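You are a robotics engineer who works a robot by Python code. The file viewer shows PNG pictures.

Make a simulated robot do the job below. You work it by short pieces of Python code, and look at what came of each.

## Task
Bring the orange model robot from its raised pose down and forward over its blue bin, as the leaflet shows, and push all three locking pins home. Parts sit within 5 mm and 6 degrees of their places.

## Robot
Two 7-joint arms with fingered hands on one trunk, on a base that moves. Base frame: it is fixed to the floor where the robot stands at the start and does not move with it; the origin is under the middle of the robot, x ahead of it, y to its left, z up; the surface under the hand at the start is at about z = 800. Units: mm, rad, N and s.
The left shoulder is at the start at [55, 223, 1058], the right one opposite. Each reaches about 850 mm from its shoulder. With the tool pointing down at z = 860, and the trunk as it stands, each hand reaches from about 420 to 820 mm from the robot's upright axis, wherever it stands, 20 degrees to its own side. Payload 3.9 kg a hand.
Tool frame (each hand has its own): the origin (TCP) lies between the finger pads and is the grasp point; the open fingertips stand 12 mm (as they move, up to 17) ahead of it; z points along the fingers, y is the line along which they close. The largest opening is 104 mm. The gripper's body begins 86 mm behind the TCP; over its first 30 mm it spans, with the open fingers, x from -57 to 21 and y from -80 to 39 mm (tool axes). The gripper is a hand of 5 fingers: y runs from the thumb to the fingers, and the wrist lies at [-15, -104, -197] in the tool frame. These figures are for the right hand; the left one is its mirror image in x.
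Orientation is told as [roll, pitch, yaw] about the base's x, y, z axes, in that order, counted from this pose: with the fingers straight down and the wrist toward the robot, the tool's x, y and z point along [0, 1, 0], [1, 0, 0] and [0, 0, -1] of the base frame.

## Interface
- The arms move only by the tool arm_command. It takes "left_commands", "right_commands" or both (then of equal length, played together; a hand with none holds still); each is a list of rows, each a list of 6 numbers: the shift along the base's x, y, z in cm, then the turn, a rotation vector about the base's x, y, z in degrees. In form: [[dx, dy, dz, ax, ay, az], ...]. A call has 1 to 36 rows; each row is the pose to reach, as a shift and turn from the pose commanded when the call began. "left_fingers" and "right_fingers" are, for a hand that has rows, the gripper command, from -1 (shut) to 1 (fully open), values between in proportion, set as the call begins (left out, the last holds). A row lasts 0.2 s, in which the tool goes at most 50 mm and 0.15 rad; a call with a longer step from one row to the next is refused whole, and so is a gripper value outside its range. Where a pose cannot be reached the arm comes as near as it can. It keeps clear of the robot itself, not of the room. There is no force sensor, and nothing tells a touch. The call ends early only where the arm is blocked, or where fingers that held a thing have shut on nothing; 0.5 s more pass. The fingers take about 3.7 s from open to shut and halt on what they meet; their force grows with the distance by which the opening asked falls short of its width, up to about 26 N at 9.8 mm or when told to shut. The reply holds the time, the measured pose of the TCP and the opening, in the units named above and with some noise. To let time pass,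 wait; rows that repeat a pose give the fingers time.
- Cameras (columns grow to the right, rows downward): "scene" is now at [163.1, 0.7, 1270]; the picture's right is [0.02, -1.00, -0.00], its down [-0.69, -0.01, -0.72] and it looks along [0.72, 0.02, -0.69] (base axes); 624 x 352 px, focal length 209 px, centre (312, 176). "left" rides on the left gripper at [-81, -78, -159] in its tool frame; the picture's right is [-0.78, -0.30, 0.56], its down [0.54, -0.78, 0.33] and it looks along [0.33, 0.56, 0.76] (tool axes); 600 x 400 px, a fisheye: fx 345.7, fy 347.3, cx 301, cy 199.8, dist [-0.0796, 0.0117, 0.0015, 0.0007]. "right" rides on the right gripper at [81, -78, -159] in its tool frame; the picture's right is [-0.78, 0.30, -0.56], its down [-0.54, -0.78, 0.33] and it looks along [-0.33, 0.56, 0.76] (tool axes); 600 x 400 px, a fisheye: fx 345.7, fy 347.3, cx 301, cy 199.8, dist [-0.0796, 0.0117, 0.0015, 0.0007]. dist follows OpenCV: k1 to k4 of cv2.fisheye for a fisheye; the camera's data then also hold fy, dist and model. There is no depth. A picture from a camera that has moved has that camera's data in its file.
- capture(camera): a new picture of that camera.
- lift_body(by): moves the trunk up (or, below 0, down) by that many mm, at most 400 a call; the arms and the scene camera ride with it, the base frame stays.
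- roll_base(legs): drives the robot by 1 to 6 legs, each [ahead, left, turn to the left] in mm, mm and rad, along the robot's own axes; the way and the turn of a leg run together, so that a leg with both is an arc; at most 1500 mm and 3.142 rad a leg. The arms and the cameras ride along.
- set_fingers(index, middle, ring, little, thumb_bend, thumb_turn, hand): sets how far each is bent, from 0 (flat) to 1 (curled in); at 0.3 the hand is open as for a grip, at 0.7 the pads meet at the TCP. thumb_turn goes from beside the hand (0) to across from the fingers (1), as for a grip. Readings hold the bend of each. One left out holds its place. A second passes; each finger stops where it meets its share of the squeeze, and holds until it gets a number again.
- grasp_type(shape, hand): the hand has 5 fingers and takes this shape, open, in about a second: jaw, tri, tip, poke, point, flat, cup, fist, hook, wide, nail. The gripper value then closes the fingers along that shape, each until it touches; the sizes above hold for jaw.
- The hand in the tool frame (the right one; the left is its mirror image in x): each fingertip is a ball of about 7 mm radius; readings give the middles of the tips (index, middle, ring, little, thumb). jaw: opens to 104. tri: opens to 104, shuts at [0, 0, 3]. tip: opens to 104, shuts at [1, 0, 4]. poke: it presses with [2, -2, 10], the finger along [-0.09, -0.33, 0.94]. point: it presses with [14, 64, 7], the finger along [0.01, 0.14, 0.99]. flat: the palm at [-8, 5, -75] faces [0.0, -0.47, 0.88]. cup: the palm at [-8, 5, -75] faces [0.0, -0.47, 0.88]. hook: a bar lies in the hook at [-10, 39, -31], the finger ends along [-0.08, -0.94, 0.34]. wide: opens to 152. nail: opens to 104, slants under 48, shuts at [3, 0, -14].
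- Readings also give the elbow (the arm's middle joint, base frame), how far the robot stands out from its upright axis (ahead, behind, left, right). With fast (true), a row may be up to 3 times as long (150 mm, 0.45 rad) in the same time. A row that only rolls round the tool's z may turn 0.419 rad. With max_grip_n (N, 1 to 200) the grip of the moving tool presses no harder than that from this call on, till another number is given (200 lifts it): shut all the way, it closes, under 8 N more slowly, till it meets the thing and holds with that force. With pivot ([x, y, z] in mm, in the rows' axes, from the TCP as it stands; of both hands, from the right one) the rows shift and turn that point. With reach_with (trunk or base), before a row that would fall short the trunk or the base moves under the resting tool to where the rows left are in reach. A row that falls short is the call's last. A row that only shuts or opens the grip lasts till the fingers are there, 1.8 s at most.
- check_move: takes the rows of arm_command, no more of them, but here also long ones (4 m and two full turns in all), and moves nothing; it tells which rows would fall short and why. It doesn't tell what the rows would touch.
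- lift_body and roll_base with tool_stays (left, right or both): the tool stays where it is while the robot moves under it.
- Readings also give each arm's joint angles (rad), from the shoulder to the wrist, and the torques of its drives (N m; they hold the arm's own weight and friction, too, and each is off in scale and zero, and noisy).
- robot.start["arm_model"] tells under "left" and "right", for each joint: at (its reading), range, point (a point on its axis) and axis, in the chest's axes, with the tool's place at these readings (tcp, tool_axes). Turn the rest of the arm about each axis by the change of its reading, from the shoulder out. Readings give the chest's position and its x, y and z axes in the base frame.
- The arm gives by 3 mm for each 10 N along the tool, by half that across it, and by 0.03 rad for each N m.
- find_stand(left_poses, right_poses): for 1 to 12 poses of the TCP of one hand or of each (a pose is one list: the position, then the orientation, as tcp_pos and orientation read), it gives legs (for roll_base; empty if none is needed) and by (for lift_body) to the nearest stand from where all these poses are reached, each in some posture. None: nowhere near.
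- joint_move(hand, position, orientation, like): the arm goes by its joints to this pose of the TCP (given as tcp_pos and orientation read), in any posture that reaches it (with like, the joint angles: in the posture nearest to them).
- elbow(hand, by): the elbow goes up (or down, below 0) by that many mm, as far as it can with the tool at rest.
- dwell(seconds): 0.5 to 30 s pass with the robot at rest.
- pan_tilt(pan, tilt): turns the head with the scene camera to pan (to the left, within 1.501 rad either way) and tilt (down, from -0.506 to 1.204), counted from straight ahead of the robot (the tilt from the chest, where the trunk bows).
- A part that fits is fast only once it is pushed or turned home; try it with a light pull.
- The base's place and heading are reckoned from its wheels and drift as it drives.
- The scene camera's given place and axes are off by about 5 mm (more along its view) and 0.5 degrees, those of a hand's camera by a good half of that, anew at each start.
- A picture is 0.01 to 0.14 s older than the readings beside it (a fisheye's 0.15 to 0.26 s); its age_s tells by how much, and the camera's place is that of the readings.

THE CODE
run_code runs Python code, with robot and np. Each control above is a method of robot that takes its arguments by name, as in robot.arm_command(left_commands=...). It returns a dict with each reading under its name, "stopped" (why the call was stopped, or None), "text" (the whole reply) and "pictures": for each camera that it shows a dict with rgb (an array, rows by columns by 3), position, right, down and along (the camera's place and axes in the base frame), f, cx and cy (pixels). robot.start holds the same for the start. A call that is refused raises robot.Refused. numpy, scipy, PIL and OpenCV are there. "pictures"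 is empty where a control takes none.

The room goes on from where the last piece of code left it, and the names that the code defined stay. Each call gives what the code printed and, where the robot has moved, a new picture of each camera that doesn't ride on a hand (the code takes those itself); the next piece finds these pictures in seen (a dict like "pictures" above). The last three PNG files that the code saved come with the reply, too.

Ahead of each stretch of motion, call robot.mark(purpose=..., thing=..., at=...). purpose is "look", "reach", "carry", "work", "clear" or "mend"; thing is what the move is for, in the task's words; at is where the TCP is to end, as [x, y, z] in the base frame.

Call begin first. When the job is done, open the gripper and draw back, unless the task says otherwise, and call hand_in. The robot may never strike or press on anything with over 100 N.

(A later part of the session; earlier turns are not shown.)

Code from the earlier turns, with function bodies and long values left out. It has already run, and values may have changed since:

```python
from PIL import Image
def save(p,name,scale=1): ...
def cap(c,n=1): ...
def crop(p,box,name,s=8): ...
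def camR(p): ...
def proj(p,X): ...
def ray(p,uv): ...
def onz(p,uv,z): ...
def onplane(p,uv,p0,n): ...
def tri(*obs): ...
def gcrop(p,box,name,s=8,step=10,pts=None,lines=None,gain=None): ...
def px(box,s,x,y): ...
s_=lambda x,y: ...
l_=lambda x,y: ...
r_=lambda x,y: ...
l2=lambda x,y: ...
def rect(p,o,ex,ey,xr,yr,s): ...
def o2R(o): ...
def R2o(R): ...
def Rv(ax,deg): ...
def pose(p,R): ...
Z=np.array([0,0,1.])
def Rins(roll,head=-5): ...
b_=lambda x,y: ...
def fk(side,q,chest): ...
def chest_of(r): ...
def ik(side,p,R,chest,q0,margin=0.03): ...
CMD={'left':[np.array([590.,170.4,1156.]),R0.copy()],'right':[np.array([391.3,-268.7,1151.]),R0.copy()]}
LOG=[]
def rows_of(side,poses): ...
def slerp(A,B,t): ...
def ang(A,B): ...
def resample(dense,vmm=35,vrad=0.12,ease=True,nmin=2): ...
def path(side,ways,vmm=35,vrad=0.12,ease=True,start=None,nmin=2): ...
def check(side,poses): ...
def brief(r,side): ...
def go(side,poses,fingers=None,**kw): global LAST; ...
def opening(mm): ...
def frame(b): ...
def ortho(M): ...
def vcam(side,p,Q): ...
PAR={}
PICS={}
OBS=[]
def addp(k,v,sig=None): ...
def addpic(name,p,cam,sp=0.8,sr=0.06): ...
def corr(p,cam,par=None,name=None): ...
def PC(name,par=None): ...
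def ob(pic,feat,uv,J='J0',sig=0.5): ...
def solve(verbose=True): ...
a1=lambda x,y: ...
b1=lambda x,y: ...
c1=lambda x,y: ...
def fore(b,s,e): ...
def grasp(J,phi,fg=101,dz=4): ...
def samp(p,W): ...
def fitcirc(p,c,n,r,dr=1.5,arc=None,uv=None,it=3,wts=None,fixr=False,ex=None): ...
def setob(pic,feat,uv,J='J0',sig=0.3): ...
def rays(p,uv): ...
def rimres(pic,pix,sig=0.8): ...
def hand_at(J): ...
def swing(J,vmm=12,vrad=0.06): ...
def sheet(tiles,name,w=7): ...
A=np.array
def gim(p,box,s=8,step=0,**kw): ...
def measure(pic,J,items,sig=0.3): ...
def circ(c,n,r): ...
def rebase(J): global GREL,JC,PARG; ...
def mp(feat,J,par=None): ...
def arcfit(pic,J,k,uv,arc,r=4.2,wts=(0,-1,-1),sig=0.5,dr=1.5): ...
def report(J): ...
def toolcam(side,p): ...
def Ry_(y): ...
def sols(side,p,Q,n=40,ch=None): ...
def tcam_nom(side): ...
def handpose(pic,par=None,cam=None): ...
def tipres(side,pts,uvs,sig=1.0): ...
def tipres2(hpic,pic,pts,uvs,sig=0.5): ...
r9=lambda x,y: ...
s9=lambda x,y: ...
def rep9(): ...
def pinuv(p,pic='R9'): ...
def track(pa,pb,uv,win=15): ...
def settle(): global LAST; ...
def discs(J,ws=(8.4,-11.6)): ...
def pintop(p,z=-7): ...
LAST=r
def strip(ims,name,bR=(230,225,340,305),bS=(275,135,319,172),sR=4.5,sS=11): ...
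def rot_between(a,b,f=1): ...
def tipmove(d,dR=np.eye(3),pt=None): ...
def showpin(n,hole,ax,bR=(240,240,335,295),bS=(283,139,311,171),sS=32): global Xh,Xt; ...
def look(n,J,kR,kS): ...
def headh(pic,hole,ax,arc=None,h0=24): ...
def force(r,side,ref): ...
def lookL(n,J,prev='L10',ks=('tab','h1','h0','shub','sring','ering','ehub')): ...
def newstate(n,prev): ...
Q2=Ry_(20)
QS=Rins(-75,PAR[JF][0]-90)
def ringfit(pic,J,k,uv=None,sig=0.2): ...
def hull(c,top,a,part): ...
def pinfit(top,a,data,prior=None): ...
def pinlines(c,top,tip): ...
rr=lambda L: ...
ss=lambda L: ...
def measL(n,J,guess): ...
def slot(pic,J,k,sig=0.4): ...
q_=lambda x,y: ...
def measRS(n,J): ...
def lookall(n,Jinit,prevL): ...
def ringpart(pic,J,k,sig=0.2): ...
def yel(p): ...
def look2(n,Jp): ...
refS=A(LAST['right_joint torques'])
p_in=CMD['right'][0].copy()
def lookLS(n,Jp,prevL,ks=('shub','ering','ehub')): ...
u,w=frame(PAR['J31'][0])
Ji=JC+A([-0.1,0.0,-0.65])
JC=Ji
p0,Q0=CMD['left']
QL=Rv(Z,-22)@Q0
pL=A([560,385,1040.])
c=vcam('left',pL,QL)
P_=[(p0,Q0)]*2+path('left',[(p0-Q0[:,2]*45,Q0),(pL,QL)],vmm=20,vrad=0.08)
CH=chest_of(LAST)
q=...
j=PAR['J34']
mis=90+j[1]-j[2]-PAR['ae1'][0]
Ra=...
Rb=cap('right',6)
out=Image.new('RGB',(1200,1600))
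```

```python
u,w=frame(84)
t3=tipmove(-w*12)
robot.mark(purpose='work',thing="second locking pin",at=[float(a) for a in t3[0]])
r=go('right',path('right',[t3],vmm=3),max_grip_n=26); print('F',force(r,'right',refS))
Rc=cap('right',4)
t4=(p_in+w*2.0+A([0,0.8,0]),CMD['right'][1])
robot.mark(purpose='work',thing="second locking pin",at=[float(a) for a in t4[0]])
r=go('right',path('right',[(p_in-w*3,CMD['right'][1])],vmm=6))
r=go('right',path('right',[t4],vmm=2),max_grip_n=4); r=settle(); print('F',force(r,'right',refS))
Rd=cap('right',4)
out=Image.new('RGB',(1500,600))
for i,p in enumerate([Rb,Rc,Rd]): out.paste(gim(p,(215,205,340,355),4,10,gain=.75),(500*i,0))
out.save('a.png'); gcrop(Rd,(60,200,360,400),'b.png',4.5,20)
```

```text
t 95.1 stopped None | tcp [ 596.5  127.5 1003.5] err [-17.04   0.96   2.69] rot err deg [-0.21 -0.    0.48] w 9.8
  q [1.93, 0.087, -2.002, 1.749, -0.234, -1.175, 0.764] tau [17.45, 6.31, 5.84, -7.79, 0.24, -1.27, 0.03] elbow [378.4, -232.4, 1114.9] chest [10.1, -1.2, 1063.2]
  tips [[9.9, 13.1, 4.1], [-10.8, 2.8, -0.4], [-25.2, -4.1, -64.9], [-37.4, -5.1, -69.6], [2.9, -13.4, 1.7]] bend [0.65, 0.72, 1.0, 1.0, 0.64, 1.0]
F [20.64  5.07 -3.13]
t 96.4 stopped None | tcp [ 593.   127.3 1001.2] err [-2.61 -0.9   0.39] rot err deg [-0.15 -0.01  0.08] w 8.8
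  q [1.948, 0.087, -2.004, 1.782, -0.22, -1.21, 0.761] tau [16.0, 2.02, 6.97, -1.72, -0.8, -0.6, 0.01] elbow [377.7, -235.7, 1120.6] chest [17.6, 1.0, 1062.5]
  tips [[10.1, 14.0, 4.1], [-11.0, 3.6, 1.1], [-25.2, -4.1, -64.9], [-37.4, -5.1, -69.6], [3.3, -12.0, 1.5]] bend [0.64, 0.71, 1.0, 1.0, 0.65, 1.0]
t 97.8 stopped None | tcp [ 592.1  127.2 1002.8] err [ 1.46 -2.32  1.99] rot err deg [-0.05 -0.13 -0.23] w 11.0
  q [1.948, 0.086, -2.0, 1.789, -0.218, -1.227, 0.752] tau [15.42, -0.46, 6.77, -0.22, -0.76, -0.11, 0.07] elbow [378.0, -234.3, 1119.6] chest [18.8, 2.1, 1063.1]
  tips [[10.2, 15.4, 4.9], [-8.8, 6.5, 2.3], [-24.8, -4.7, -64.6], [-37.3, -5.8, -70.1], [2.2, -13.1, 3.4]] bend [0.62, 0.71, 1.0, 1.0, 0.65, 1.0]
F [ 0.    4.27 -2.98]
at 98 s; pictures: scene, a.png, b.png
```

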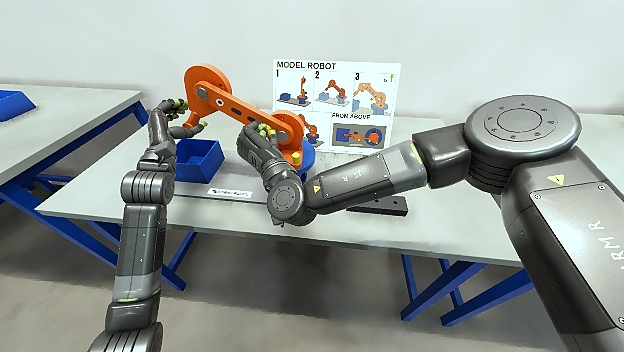

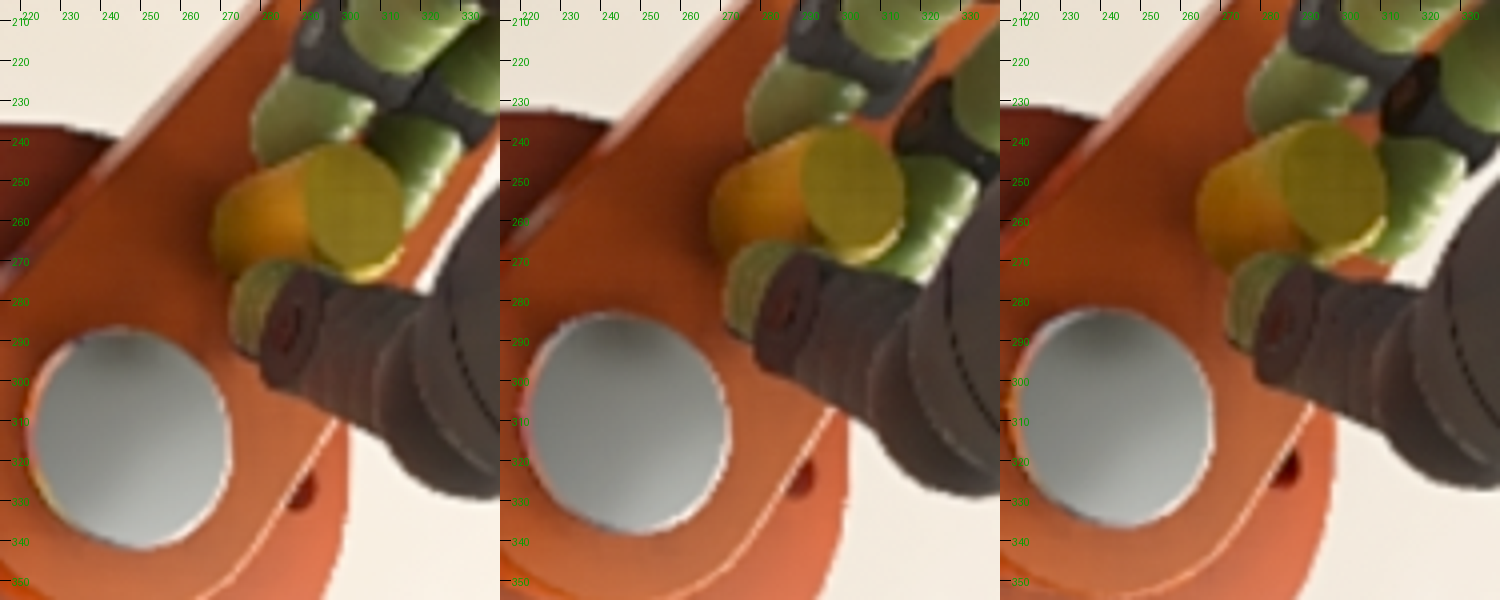

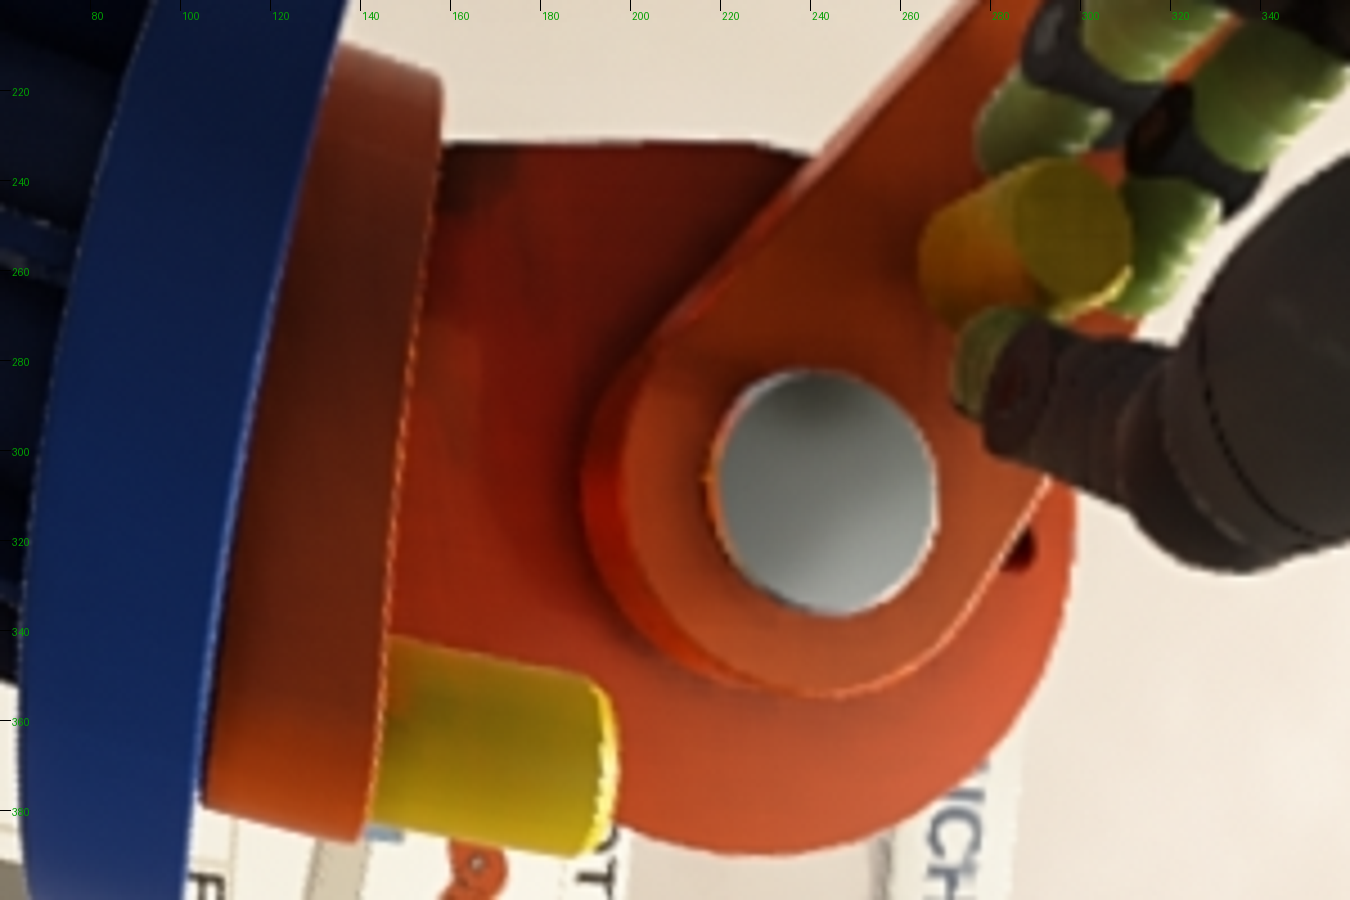

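```python
t5=tipmove(w*4+A([0,-0.5,0.5]))
robot.mark(purpose='work',thing="second locking pin",at=[float(a) for a in t5[0]])
r=go('right',path('right',[t5],vmm=2),max_grip_n=4); print('F',force(r,'right',refS)); r=settle(); print('F',force(r,'right',refS))
Re=cap('right',4)
out=Image.new('RGB',(1500,900))
for i,p in enumerate([Rd,Re]): out.paste(gim(p,(215,205,340,355),6,10,gain=.75),(750*i,0))
out.save('a.png')
```

```text
t 99.4 stopped None | tcp [ 588.   128.3 1001.7] err [ 1.34 -1.14  0.39] rot err deg [-0.11 -0.12 -0.18] w 10.5
  q [1.946, 0.082, -1.997, 1.799, -0.213, -1.237, 0.747] tau [15.94, -0.43, 7.35, -0.09, -0.94, -0.03, 0.04] elbow [379.2, -230.7, 1118.9] chest [18.9, 2.0, 1063.1]
  tips [[9.9, 15.0, 5.1], [-10.4, 7.6, 1.8], [-25.7, -5.6, -63.6], [-36.7, -6.8, -67.7], [2.2, -13.1, 3.4]] bend [0.63, 0.71, 1.0, 1.0, 0.66, 1.0]
F [-1.23  4.03 -2.14]
F [ 0.13  5.26 -2.27]
at 100 s; pictures: scene, a.png
```

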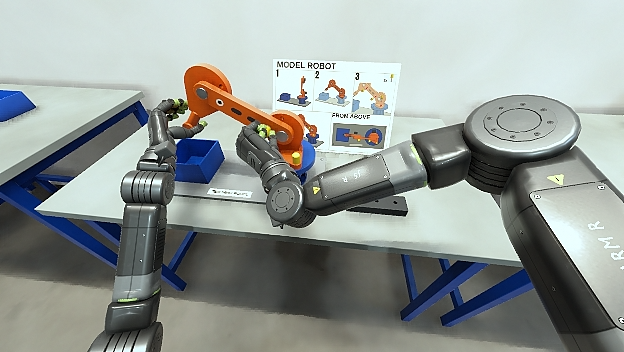

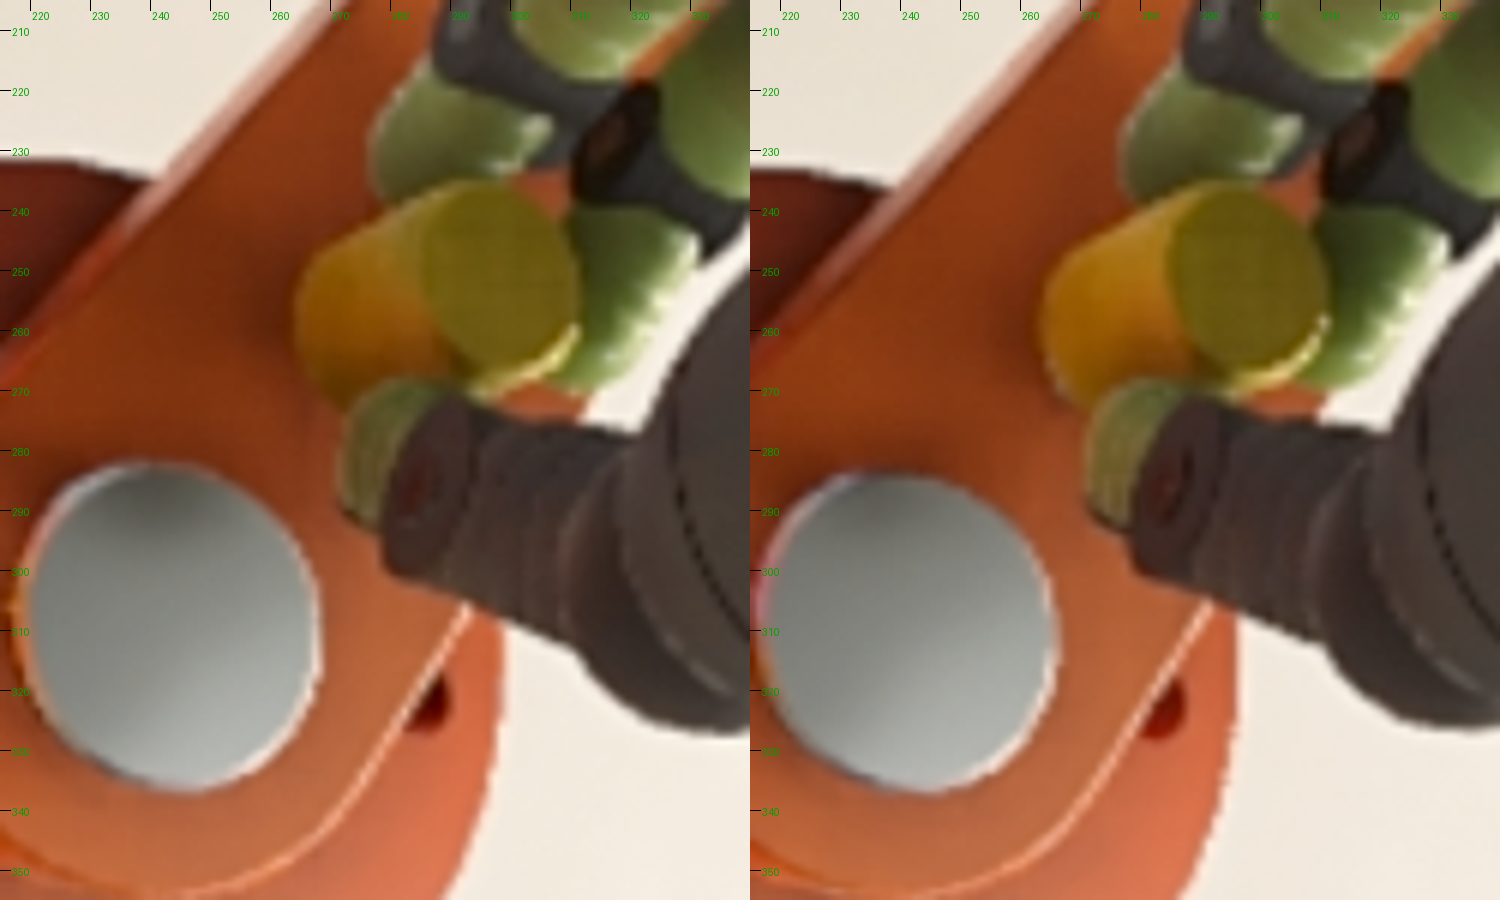

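```python
t6=tipmove(-w*8+A([0,-0.5,0]))
robot.mark(purpose='work',thing="second locking pin",at=[float(a) for a in t6[0]])
r=go('right',path('right',[t6],vmm=3),max_grip_n=7); print('F',force(r,'right',refS))
t7=tipmove(w*45)
robot.mark(purpose='clear',thing="second locking pin",at=[float(a) for a in t7[0]])
r=go('right',[tuple(CMD['right'])],fingers=opening(38))
r=go('right',path('right',[t7],vmm=14)); r=settle()
addp('J35',PAR['J34'])
for k,c in [('R','right'),('S','scene'),('L','left')]: addpic(k+'35',cap(c,8),c,1,.07)
measure('R35','J35',[('shub',None)],0.2); measure('S35','J35',[(k,None) for k in['h1','shub','ering','ehub']],0.3); slot('S35','J35','slot1'); slot('S35','J35','slot2')
g={o[1]:o[2] for o in OBS if o[0]=='L34'}; gg={k:track(PICS['L34'][0],PICS['L35'][0],[g[k]],wn)[0] for k,wn in [('ehub',81),('ering',51),('e0',31)]}
measure('L35','J35',[('ehub',gg['ehub']),('ering',gg['ering'])]); arcfit('L35','J35','e0',gg['e0'],None,r=4.1,dr=1); solve(False); slot('L35','J35','slot2'); solve(False); report('J35')
u,w=frame(PAR['J35'][0]); hole=mp('sring','J35'); f=headh('R35',hole,w,h0=23)
gcrop(PC('R35'),(225,235,320,305),'a.png',14,5,gain=.75,lines=[circ(hole+h*w,w,9.95) for h in(0,22.7)])
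gcrop(PC('S35'),(252,116,282,146),'b.png',28,5,lines=[circ(hole+h*w,w,9.95) for h in(0,22.7)])
gcrop(PC('L35'),(260,130,600,330),'c.png',4.4,20,gain=.7,lines=[circ(mp(k,'J35'),w,4.3) for k in('e0','e1','e2')],pts=[mp('cb','J35'),mp('ct','J35')])
```

```text
t 101.4 stopped None | tcp [ 591.9  127.6 1003.3] err [-2.72 -0.5   1.99] rot err deg [-0.14  0.1   0.17] w 9.8
  q [1.943, 0.087, -1.995, 1.782, -0.22, -1.211, 0.75] tau [15.33, 1.56, 6.31, -1.55, -0.56, -0.02, 0.12] elbow [378.1, -234.7, 1118.4] chest [17.0, 0.8, 1062.9]
  tips [[9.9, 15.0, 5.1], [-10.9, 5.9, 1.3], [-24.8, -3.6, -64.9], [-37.2, -6.2, -70.4], [3.5, -13.8, 3.2]] bend [0.62, 0.71, 1.0, 1.0, 0.66, 1.0]
F [ 3.92  4.71 -3.71]
t 103.2 stopped None | tcp [ 592.5  128.  1000.5] err [-2.12 -0.1  -0.81] rot err deg [-0.24  0.23  0.08] w 38.2
  q [1.941, 0.089, -1.997, 1.782, -0.222, -1.211, 0.752] tau [17.61, 1.45, 7.67, -1.37, -1.25, -1.03, -0.04] elbow [378.1, -234.7, 1118.4] chest [17.2, 0.7, 1062.1]
  tips [[9.1, 26.3, 4.6], [-9.2, 26.0, 3.9], [-25.4, -8.2, -55.8], [-36.2, -8.7, -62.5], [-0.1, -26.7, 2.8]] bend [0.55, 0.55, 0.96, 0.97, 0.56, 1.0]
t 104.9 stopped None | tcp [ 547.6  132.9 1000.3] err [-2.27  0.09 -1.01] rot err deg [-0.26  0.11  0.17] w 37.8
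  q [1.948, 0.058, -1.99, 1.908, -0.192, -1.358, 0.719] tau [16.75, 1.35, 7.34, -0.93, -1.26, -1.03, -0.01] elbow [376.2, -223.7, 1121.8] chest [17.7, 1.0, 1063.0]
  tips [[9.1, 26.3, 4.6], [-9.2, 26.0, 3.9], [-24.9, -6.6, -55.1], [-35.3, -7.7, -62.5], [-0.1, -26.7, 2.8]] bend [0.55, 0.55, 0.95, 0.96, 0.56, 1.0]
R35 shub [221.26 315.94] r 15.64 rms 0.36
S35 h1 [282.01 168.97] r 3.32 rms 0.27
S35 shub [282.08 136.78] r 15.82 rms 0.33
S35 ering [220.06 103.38] r 8.8 rms 0.21
S35 ehub [202.52  94.42] r 13.12 rms 0.37
L35 ehub [456.04 162.18] r 13.47 rms 0.14
L35 ering [515.03 227.98] r 8.84 rms 0.03
L35 e0 [452.16 252.06] 4.306914794815764 0.11688007477108557
cost 181.9 dof 754
cost 182.1 dof 756
J35 [83.98 60.75 50.34] misalign base [-0.92] sh 0.75 el [0.36] | from start 69.21364414094958 60.45831151998366 45.55450464806766
{'tab': [574.3, 58.3, 923.2], 'sring': [609.4, 128.2, 1000.4], 'ering': [620.4, 232.6, 1059.2]}
R35 head top at 20.65 off px 1.16 [263.91 269.14] 0.46
at 105 s; pictures: scene, a.png, b.png, c.png
```

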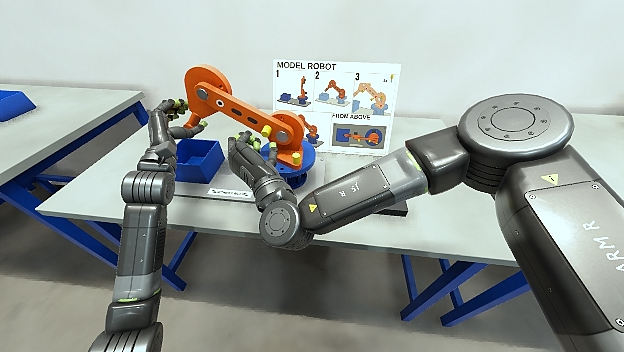

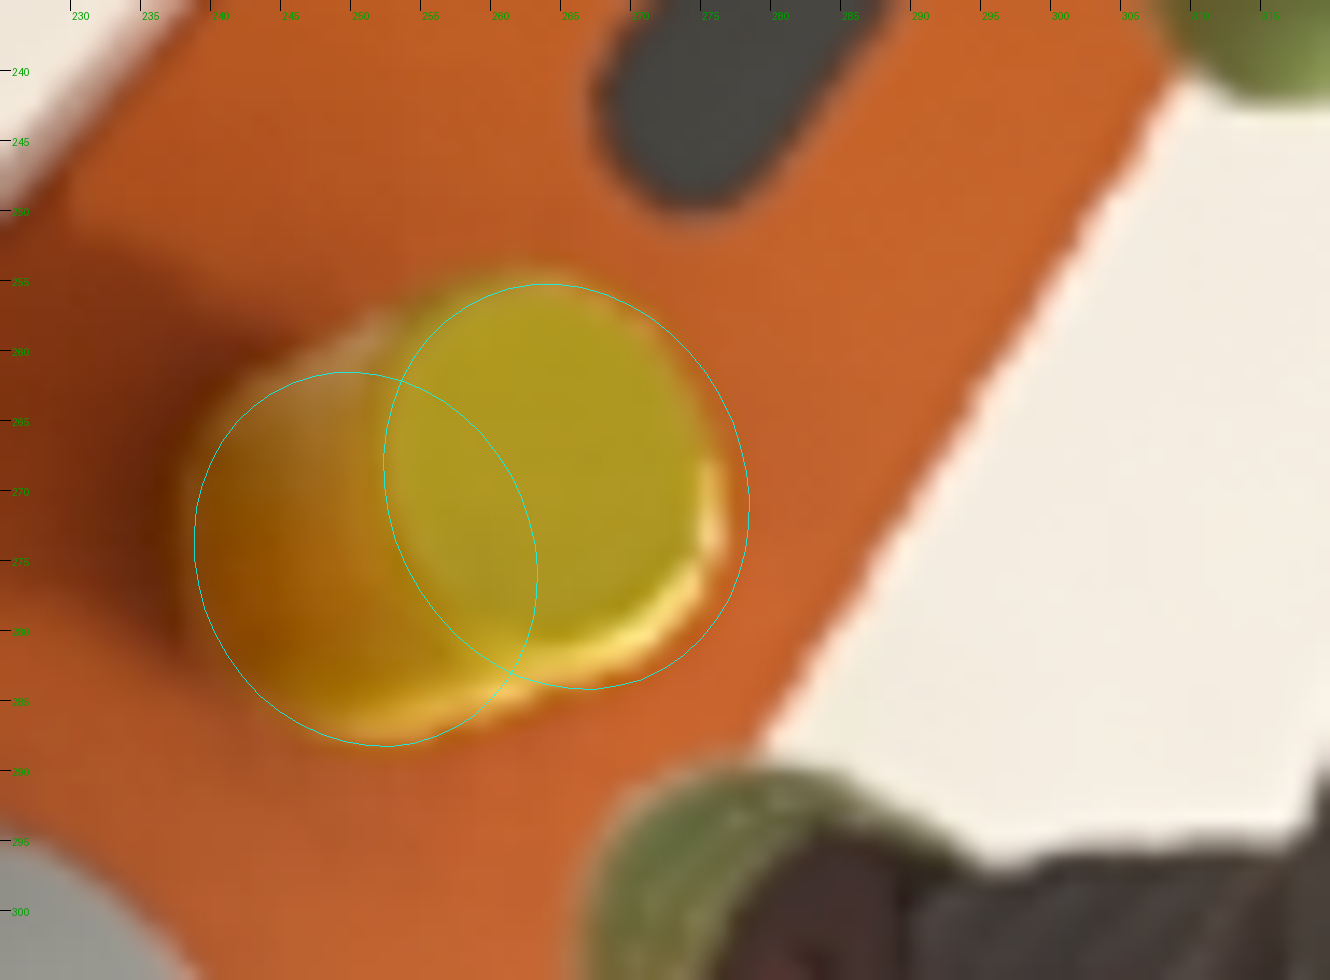

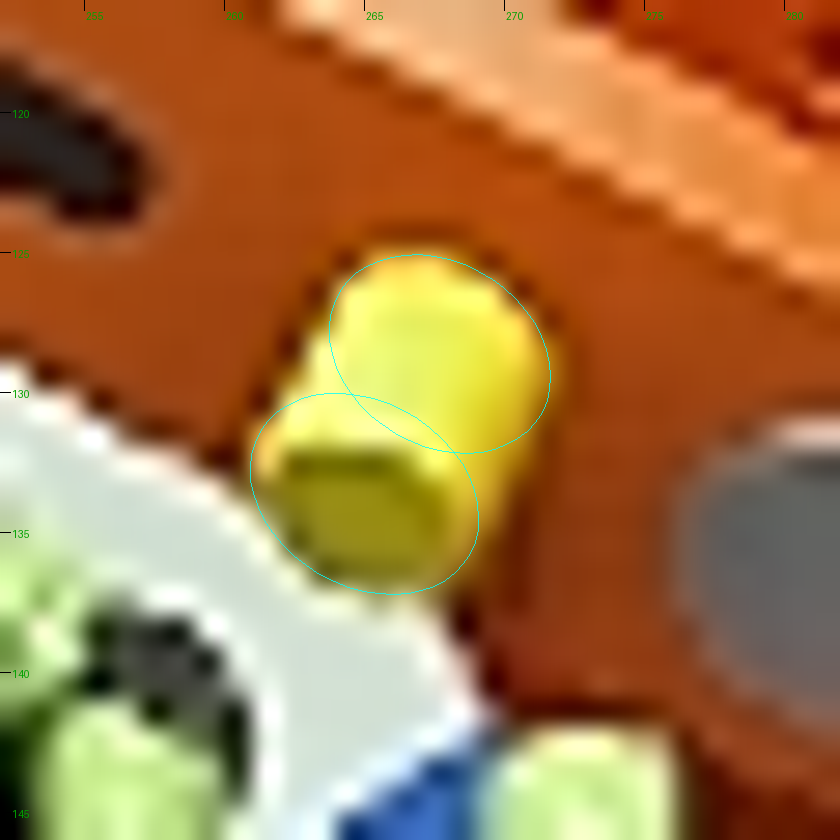

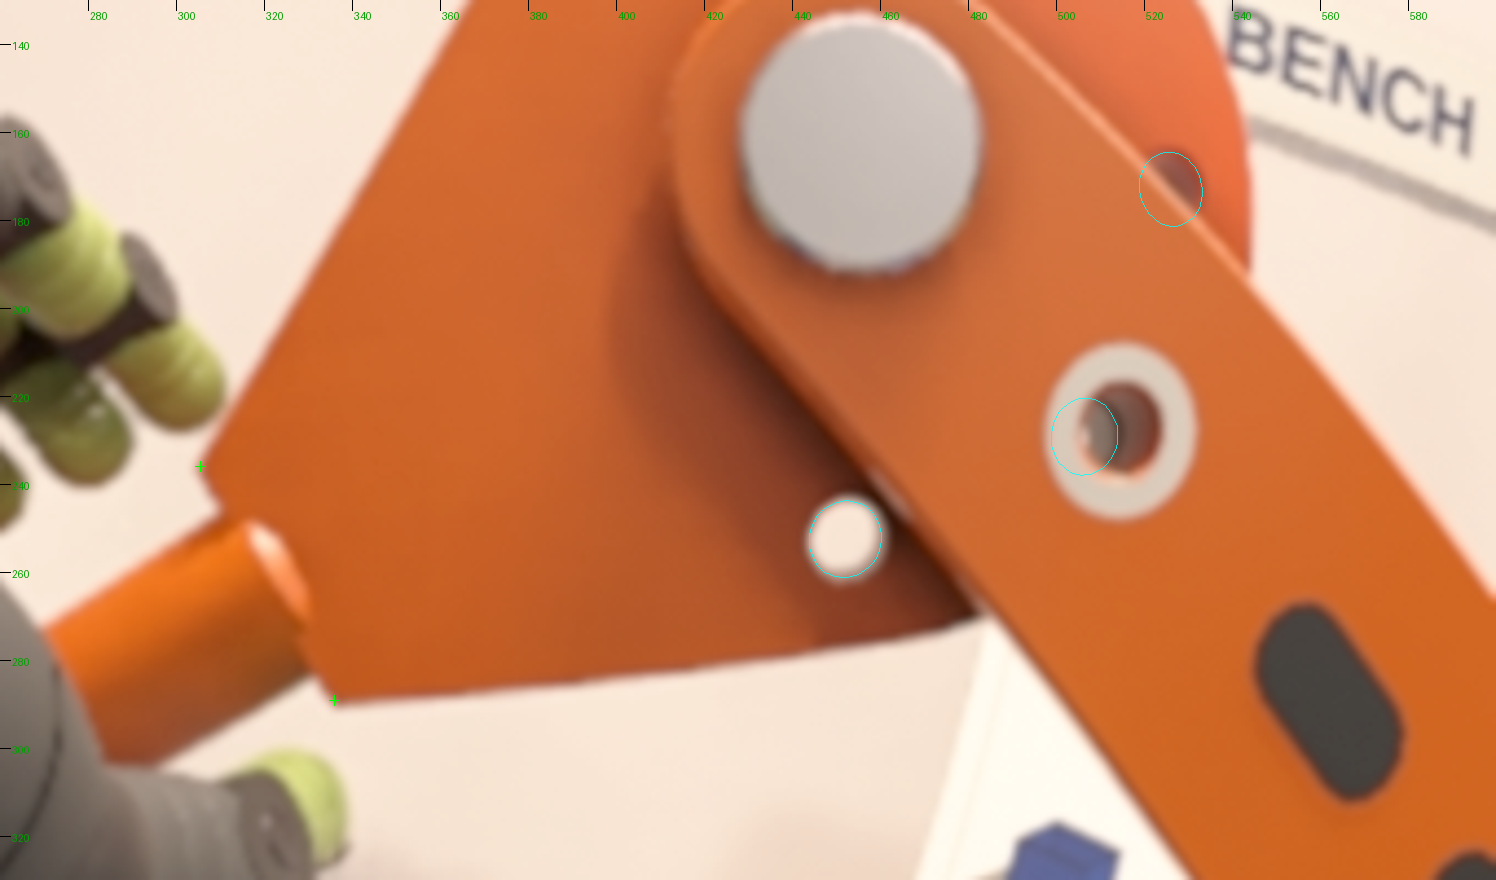

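```python
offL=handpose('L35')[0]-CMD['left'][0]; print(offL)
Jn=PAR['J35']
dense=[tuple(CMD['left'])]+[(grasp(Jn,ph,102,1)[0]-offL,grasp(Jn,ph)[1]) for ph in (34,50)]
P_=path('left',dense[1:],vmm=10,vrad=0.09); txt=check('left',P_); print(len(P_),txt)
c=vcam('left',*P_[-1]); print(c['position'],proj(c,[mp(k,Jn) for k in('ering','sring','ehub','e0','e2')]))
pin1=PAR['p_pin1'].copy(); g1=pin1+A([-1.9,0.2,-5.2])
PR=path('right',[(A([515,90,997]),slerp(Q2,QS,0.9)),(A([503,-40,965]),slerp(Q2,QS,0.45)),(g1+A([-2,4,45]),slerp(Q2,QS,0.05)),(g1,Q2)],vmm=26,vrad=0.115)
txt2=check('right',PR); print(len(PR),txt2)
if txt.startswith('every') and txt2.startswith('every'):
    robot.mark(purpose='reach',thing="orange model robot's forearm",at=[float(a) for a in P_[-1][0]])
    r=go('left',P_,fingers=opening(58))
    robot.mark(purpose='reach',thing="third locking pin",at=[float(a) for a in g1])
    r=go('right',PR,max_grip_n=6); r=settle()
    R36=cap('right',6); addpic('R36',R36,'right',1,.07)
    f=fitcirc(PC('R36'),PAR['p_pin1'],Z,9.6,dr=2.2,it=7); print(f['uv'],f['r'],f['rms']); setob('R36','pin1',f['uv'],sig=0.5)
    solve(False); p,Q=handpose('R36'); pinT=Q.T@(PAR['p_pin1']-p); print('hand-cmd',p-CMD['right'][0],'pin in tool',pinT)
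    gcrop(PC('R36'),(150,150,400,350),'a.png',4,10,lines=[circ(PAR['p_pin1']-Z*h,Z,9.9) for h in(0,22)])
    L36=cap('left',6); addpic('L36',L36,'left',1,.07); addpic('S36',cap('scene',6),'scene',1,.07)
    gcrop(PC('L36'),(200,100,600,400),'b.png',3.7,20,gain=.8,pts=[mp(k,'J35') for k in('ehub','ering','e0','cb','slot2','e2','sring')])
```

```text
[-0.25 -0.92 -1.18]
9 every row is in reach
left fingertips at the last pose, as now bent (base frame): [[685.0, 336.0, 1016.0], [686.0, 346.0, 1003.0], [686.0, 360.0, 993.0], [682.0, 378.0, 988.0], [635.0, 315.0, 987.0]]
[ 498.17  350.07 1109.12] [[522.09 237.41]
 [578.54 334.49]
 [483.45 183.9 ]
 [458.26 241.96]
 [532.58 170.49]]
19 every row is in reach
right fingertips at the last pose, as now bent (base frame): [[553.0, -93.0, 852.0], [559.0, -110.0, 852.0], [534.0, -136.0, 911.0], [537.0, -147.0, 918.0], [506.0, -120.0, 853.0]]
t 108.4 stopped None | tcp [658.2 328.7 999.1] err [-0.67 -0.94 -1.92] rot err deg [-0.04 -0.04 -0.11] w 58.5
  q [0.815, 0.93, -0.272, 1.686, 1.061, -0.628, 0.897] tau [12.35, 9.72, 8.79, 2.9, -0.29, 1.25, 0.27] elbow [193.3, 480.9, 909.5] chest [18.0, 2.1, 1063.5]
  tips [[-5.9, 36.0, 4.7], [11.4, 36.9, 3.7], [27.1, 35.5, 0.0], [42.5, 38.9, -12.0], [0.2, -37.2, 2.8]] bend [0.48, 0.48, 0.48, 0.48, 0.47, 1.0]
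t 113.4 stopped None | tcp [ 532.  -110.6  856.4] err [ 0.06 -0.14  0.42] rot err deg [-0.14 -0.11 -0.12] w 37.8
  q [1.688, 0.761, -1.522, 1.955, 1.038, -1.185, 0.937] tau [15.84, 0.13, 8.2, -0.45, -0.76, 0.62, -0.1] elbow [305.2, -434.8, 1048.1] chest [17.3, 1.2, 1062.5]
  tips [[9.1, 26.3, 4.6], [-9.2, 26.0, 3.9], [-24.9, -6.6, -55.1], [-35.3, -7.7, -62.5], [-0.1, -26.7, 2.8]] bend [0.55, 0.55, 0.95, 0.96, 0.56, 1.0]
[301.37 257.95] 9.970107880941383 0.4297567289574516
cost 182.2 dof 758
hand-cmd [ 0.45 -0.45  2.51] pin in tool [-0.29  1.42 -2.7 ]
at 114 s; pictures: scene, a.png, b.png
```

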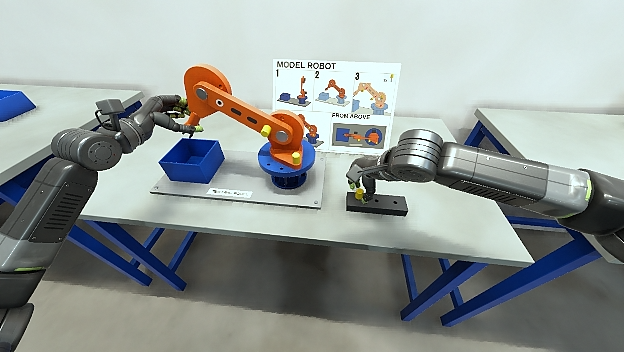

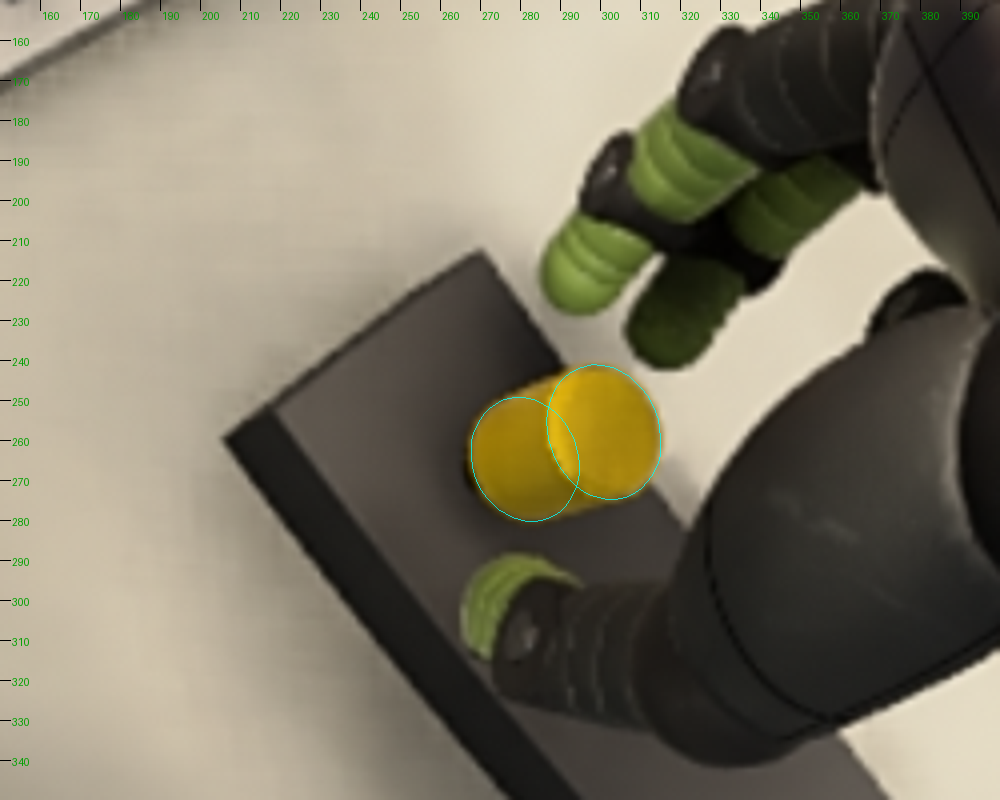

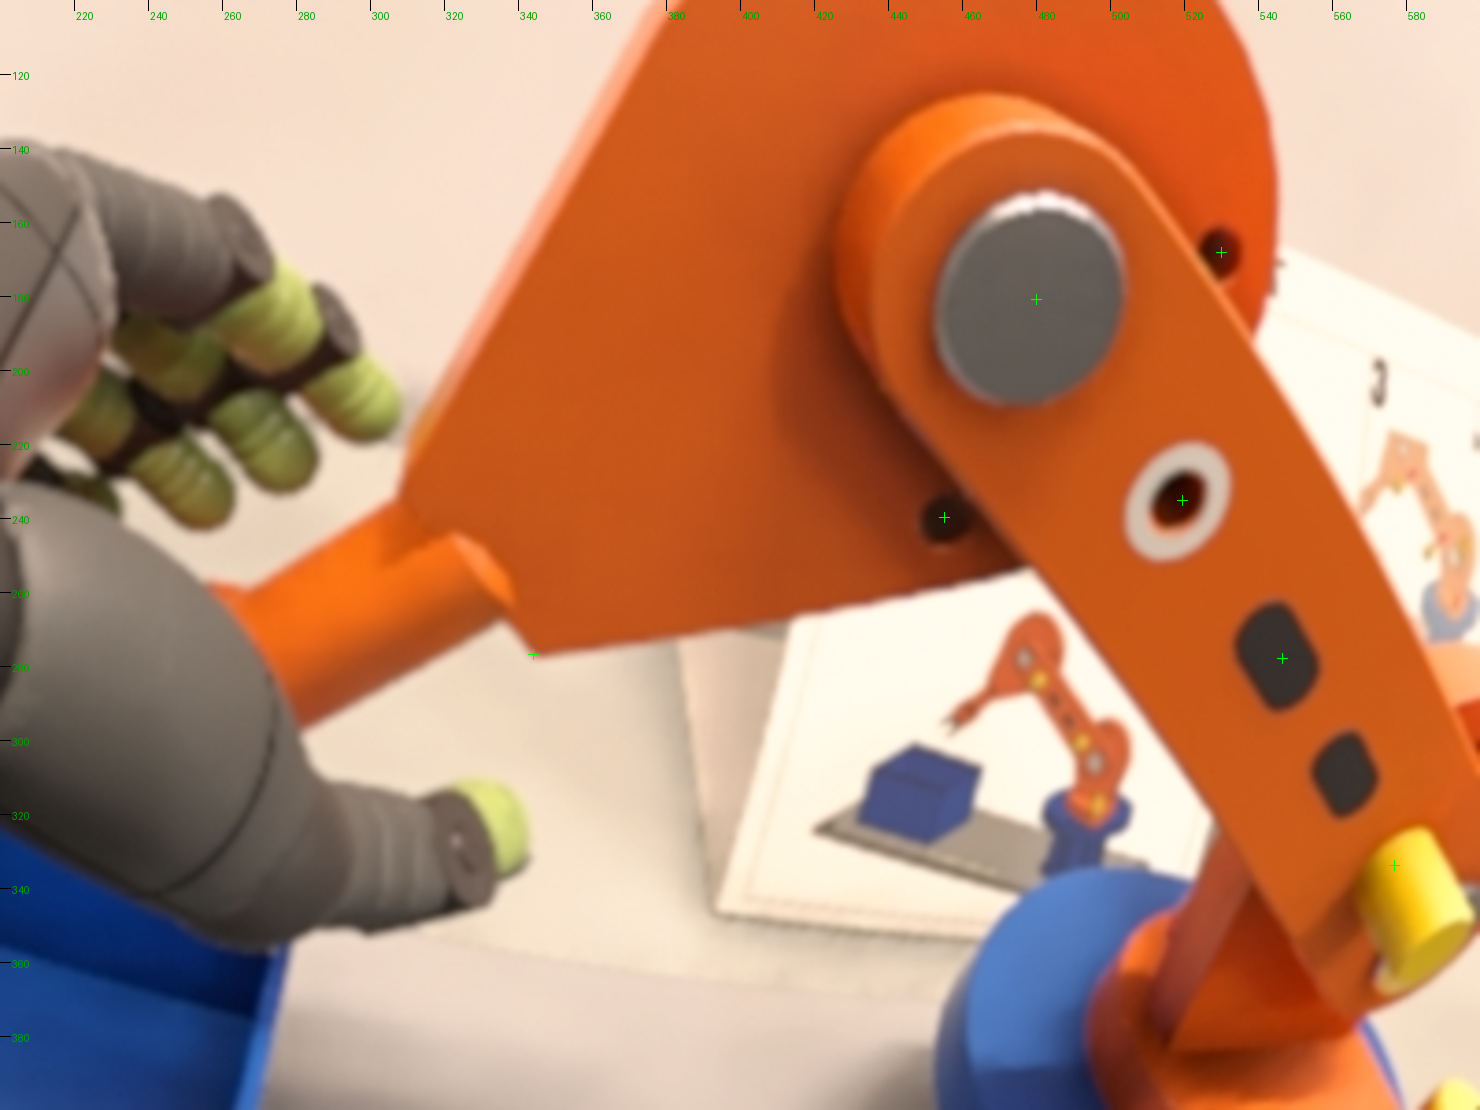

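```python
robot.mark(purpose='reach',thing='third locking pin',at=[float(x) for x in g1])
g=g1+Q2@A([0,1.0,1.5])
print(g)
r=go('right',[(g,Q2)]*2,fingers=-1,max_grip_n=6)
print(r['text'])
pR=cap('right',3); Image.fromarray(pR['rgb']).resize((1200,800)).save('a.png')
```

```text
[ 532.88 -110.12  854.48]
t 114.7 stopped None | tcp [ 532.8 -111.   856.7] err [-0.08 -0.88  2.22] rot err deg [-0.22 -0.08 -0.  ] w 18.9
  q [1.684, 0.759, -1.522, 1.955, 1.035, -1.185, 0.939] tau [16.33, 0.49, 8.2, -0.16, -0.75, 0.6, -0.06] elbow [310.9, -434.1, 1044.9] chest [17.2, 1.2, 1062.5]
  tips [[9.1, 16.1, 4.4], [-8.9, 15.9, 3.6], [-24.9, -6.6, -55.1], [-35.3, -7.7, -62.5], [0.9, -17.1, 3.5]] bend [0.63, 0.63, 0.95, 0.96, 0.63, 1.0]
time: 114.7
left_tcp_pos: [658.3, 328.7, 999.3]
left_orientation: [-1.006, -0.423, 0.467]
left_width: 58.5
left_shape: jaw
left_bend: [0.48, 0.48, 0.48, 0.48, 0.47, 1.0]
left_fingertips: [[-5.9, 36.0, 4.7], [11.4, 36.9, 3.7], [27.1, 35.5, 0.0], [42.5, 38.9, -12.0], [0.2, -37.2, 2.8]]
left_joint angles: [0.815, 0.932, -0.271, 1.684, 1.066, -0.627, 0.895]
left_joint torques: [11.36, 9.44, 9.29, 2.93, -0.27, 1.33, 0.33]
left_elbow: [193.6, 483.5, 910.7]
right_tcp_pos: [532.8, -111.0, 856.7]
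right_orientation: [-0.004, 0.0, 0.349]
right_width: 18.9
right_shape: tri
right_bend: [0.63, 0.63, 0.95, 0.96, 0.63, 1.0]
right_fingertips: [[9.1, 16.1, 4.4], [-8.9, 15.9, 3.6], [-24.9, -6.6, -55.1], [-35.3, -7.7, -62.5], [0.9, -17.1, 3.5]]
right_joint angles: [1.684, 0.759, -1.522, 1.955, 1.035, -1.185, 0.939]
right_joint torques: [16.33, 0.49, 8.2, -0.16, -0.75, 0.6, -0.06]
right_elbow: [310.9, -434.1, 1044.9]
right joints allow a turn about the tool's z of: [2.443, -3.316]
trunk travel left (down, up): [-181.0, 210.0]
robot x, y, heading: [2.5, 1.7, -0.002]
stands out: [704.0, 422.0, 558.0, 497.0]
chest position: [17.2, 1.2, 1062.5]
chest axes: [[0.987, -0.0001, -0.1607], [0.0, 1.0, -0.0008], [0.1607, 0.0008, 0.987]]
head pan, tilt: [0.017, 0.606]
at 115 s; pictures: scene, a.png
```

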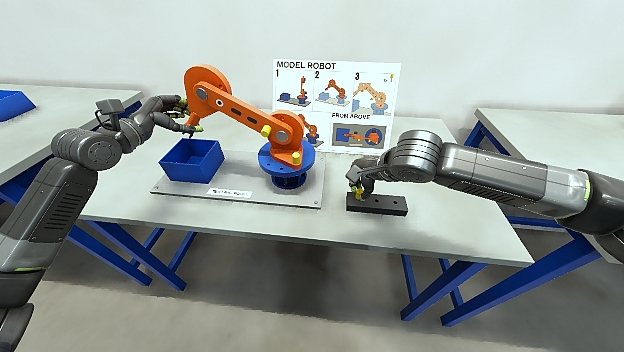

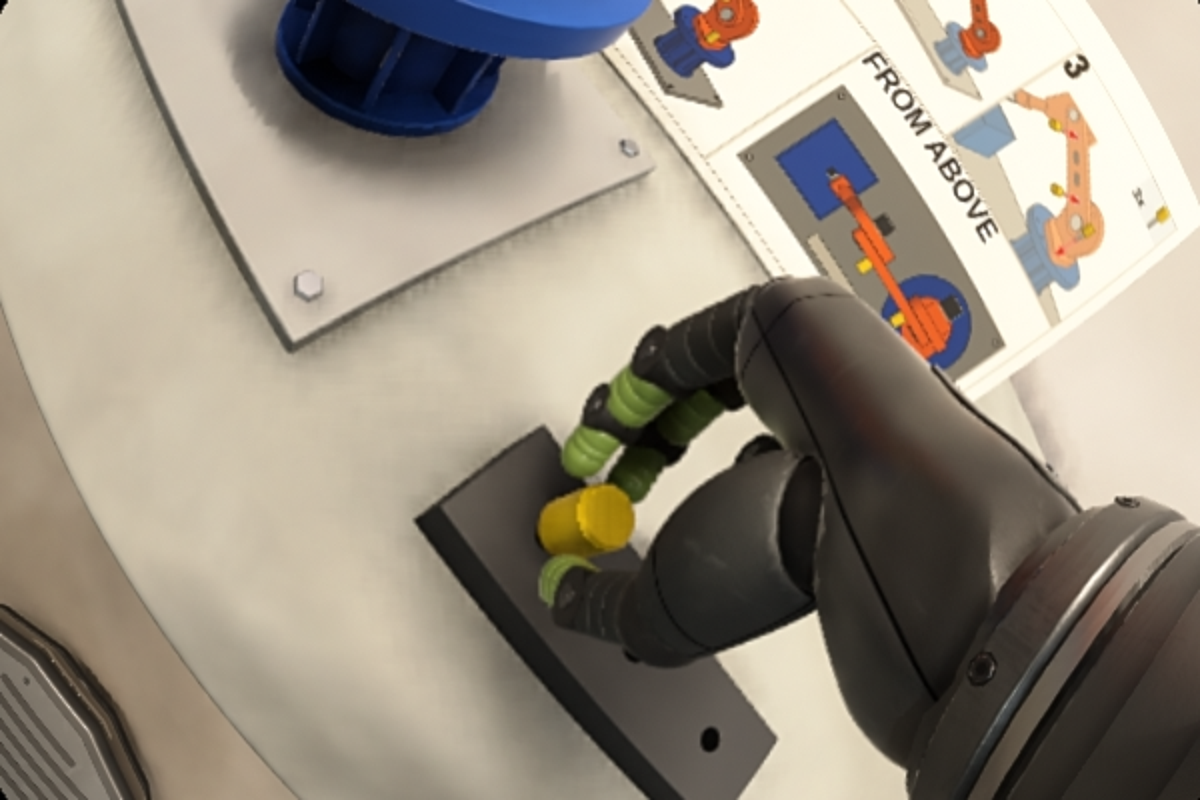

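```python
for s,p,Q,r_ in LOG[-22:]:
    print(s,r_['time'],p.round(1),r_[s+'_width'])
pR=cap('right',3); Image.fromarray(pR['rgb']).crop((225,180,375,330)).resize((900,900),Image.BICUBIC).save('a.png')
rr=robot.capture(camera='right'); print(rr.get('right_width'), rr.get('right_fingertips'), rr.get('time'))
b=PAR['J35'][0]; print(b, QS, Rins(-75,b-90))
```

```text
left 73.8 [ 654.   331.1 1006.8] 29.2
left 75.6 [ 654.   331.1 1006.8] 18.9
left 77.1 [ 655.   324.5 1005.7] 18.4
left 78.8 [ 654.8  322.8 1008.8] 17.6
right 80.9 [ 556.7  130.9 1001.1] 10.8
right 83.2 [ 569.7  130.3 1000.8] 10.8
right 85.3 [ 592.6  128.5 1000.8] 11.0
right 87.4 [ 601.6  127.8 1000.8] 10.6
left 88.3 [ 656.1  325.3 1007.1] 17.2
left 90.0 [ 656.3  327.7 1008.7] 17.3
left 91.4 [ 656.7  328.5 1009.4] 17.9
left 93.6 [ 656.7  328.5 1009.4] 45.2
right 95.1 [ 613.5  126.5 1000.8] 9.8
right 96.4 [ 595.6  128.2 1000.8] 8.8
right 97.8 [ 590.6  129.5 1000.8] 11.0
right 99.4 [ 586.7  129.4 1001.3] 10.5
right 101.4 [ 594.6  128.1 1001.3] 9.8
right 103.2 [ 594.6  128.1 1001.3] 38.2
right 104.9 [ 549.9  132.8 1001.3] 37.8
left 108.4 [ 658.9  329.6 1001. ] 58.5
right 113.4 [ 531.9 -110.5  856. ] 37.8
right 114.7 [ 532.9 -110.1  854.5] 18.9
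None None None
83.97798693695252 [[ 0.02  0.08  1.  ]
 [ 0.26  0.96 -0.08]
 [-0.97  0.26 -0.  ]] [[ 0.03  0.1   0.99]
 [ 0.26  0.96 -0.1 ]
 [-0.97  0.26 -0.  ]]
at 115 s; pictures: a.png
```

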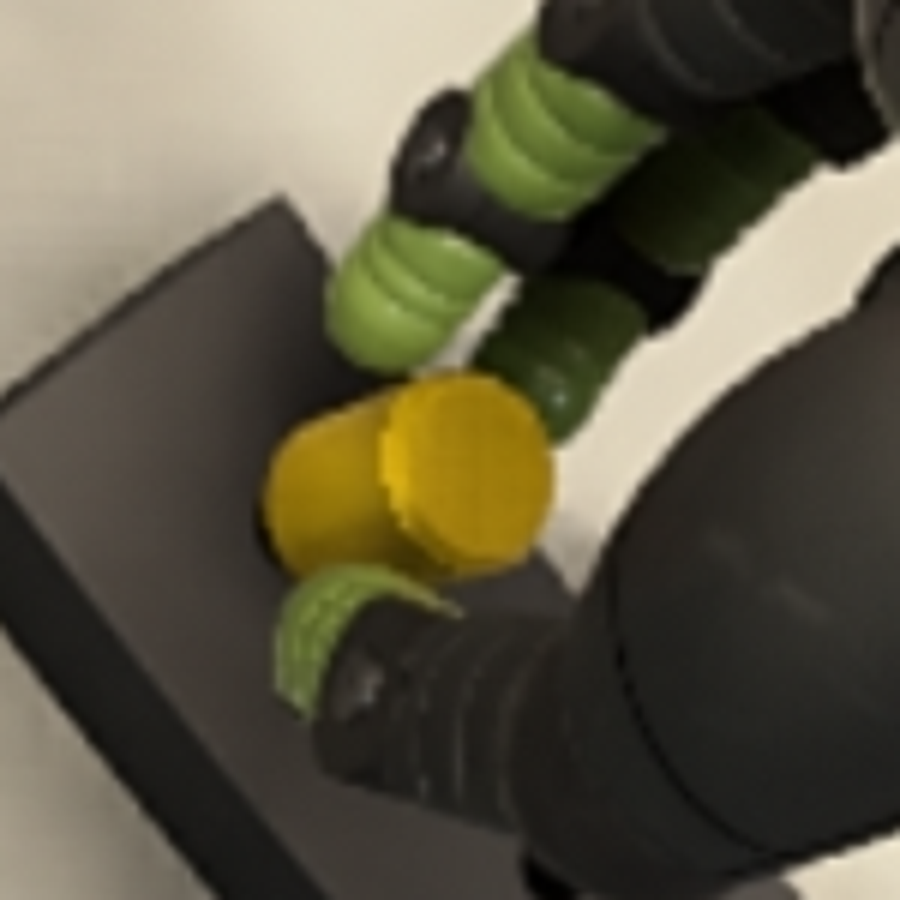

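```python
r=go('right',[(g,Q2)]*2,fingers=-1)
pR=cap('right',3); Image.fromarray(pR['rgb']).crop((225,180,375,330)).resize((900,900),Image.BICUBIC).save('a.png')
```

```text
t 115.8 stopped None | tcp [ 532.7 -111.   856.9] err [-0.18 -0.88  2.42] rot err deg [-0.25  0.03 -0.  ] w 11.9
  q [1.686, 0.759, -1.522, 1.955, 1.035, -1.185, 0.939] tau [16.49, 0.41, 8.02, -0.31, -0.72, 0.62, -0.11] elbow [310.9, -434.1, 1044.9] chest [17.2, 1.2, 1062.5]
  tips [[8.6, 12.4, 3.7], [-8.7, 13.8, 4.3], [-24.7, -6.7, -60.8], [-36.8, -7.5, -65.4], [-0.4, -15.2, 3.1]] bend [0.66, 0.64, 0.99, 0.99, 0.65, 1.0]
at 116 s; pictures: scene, a.png
```

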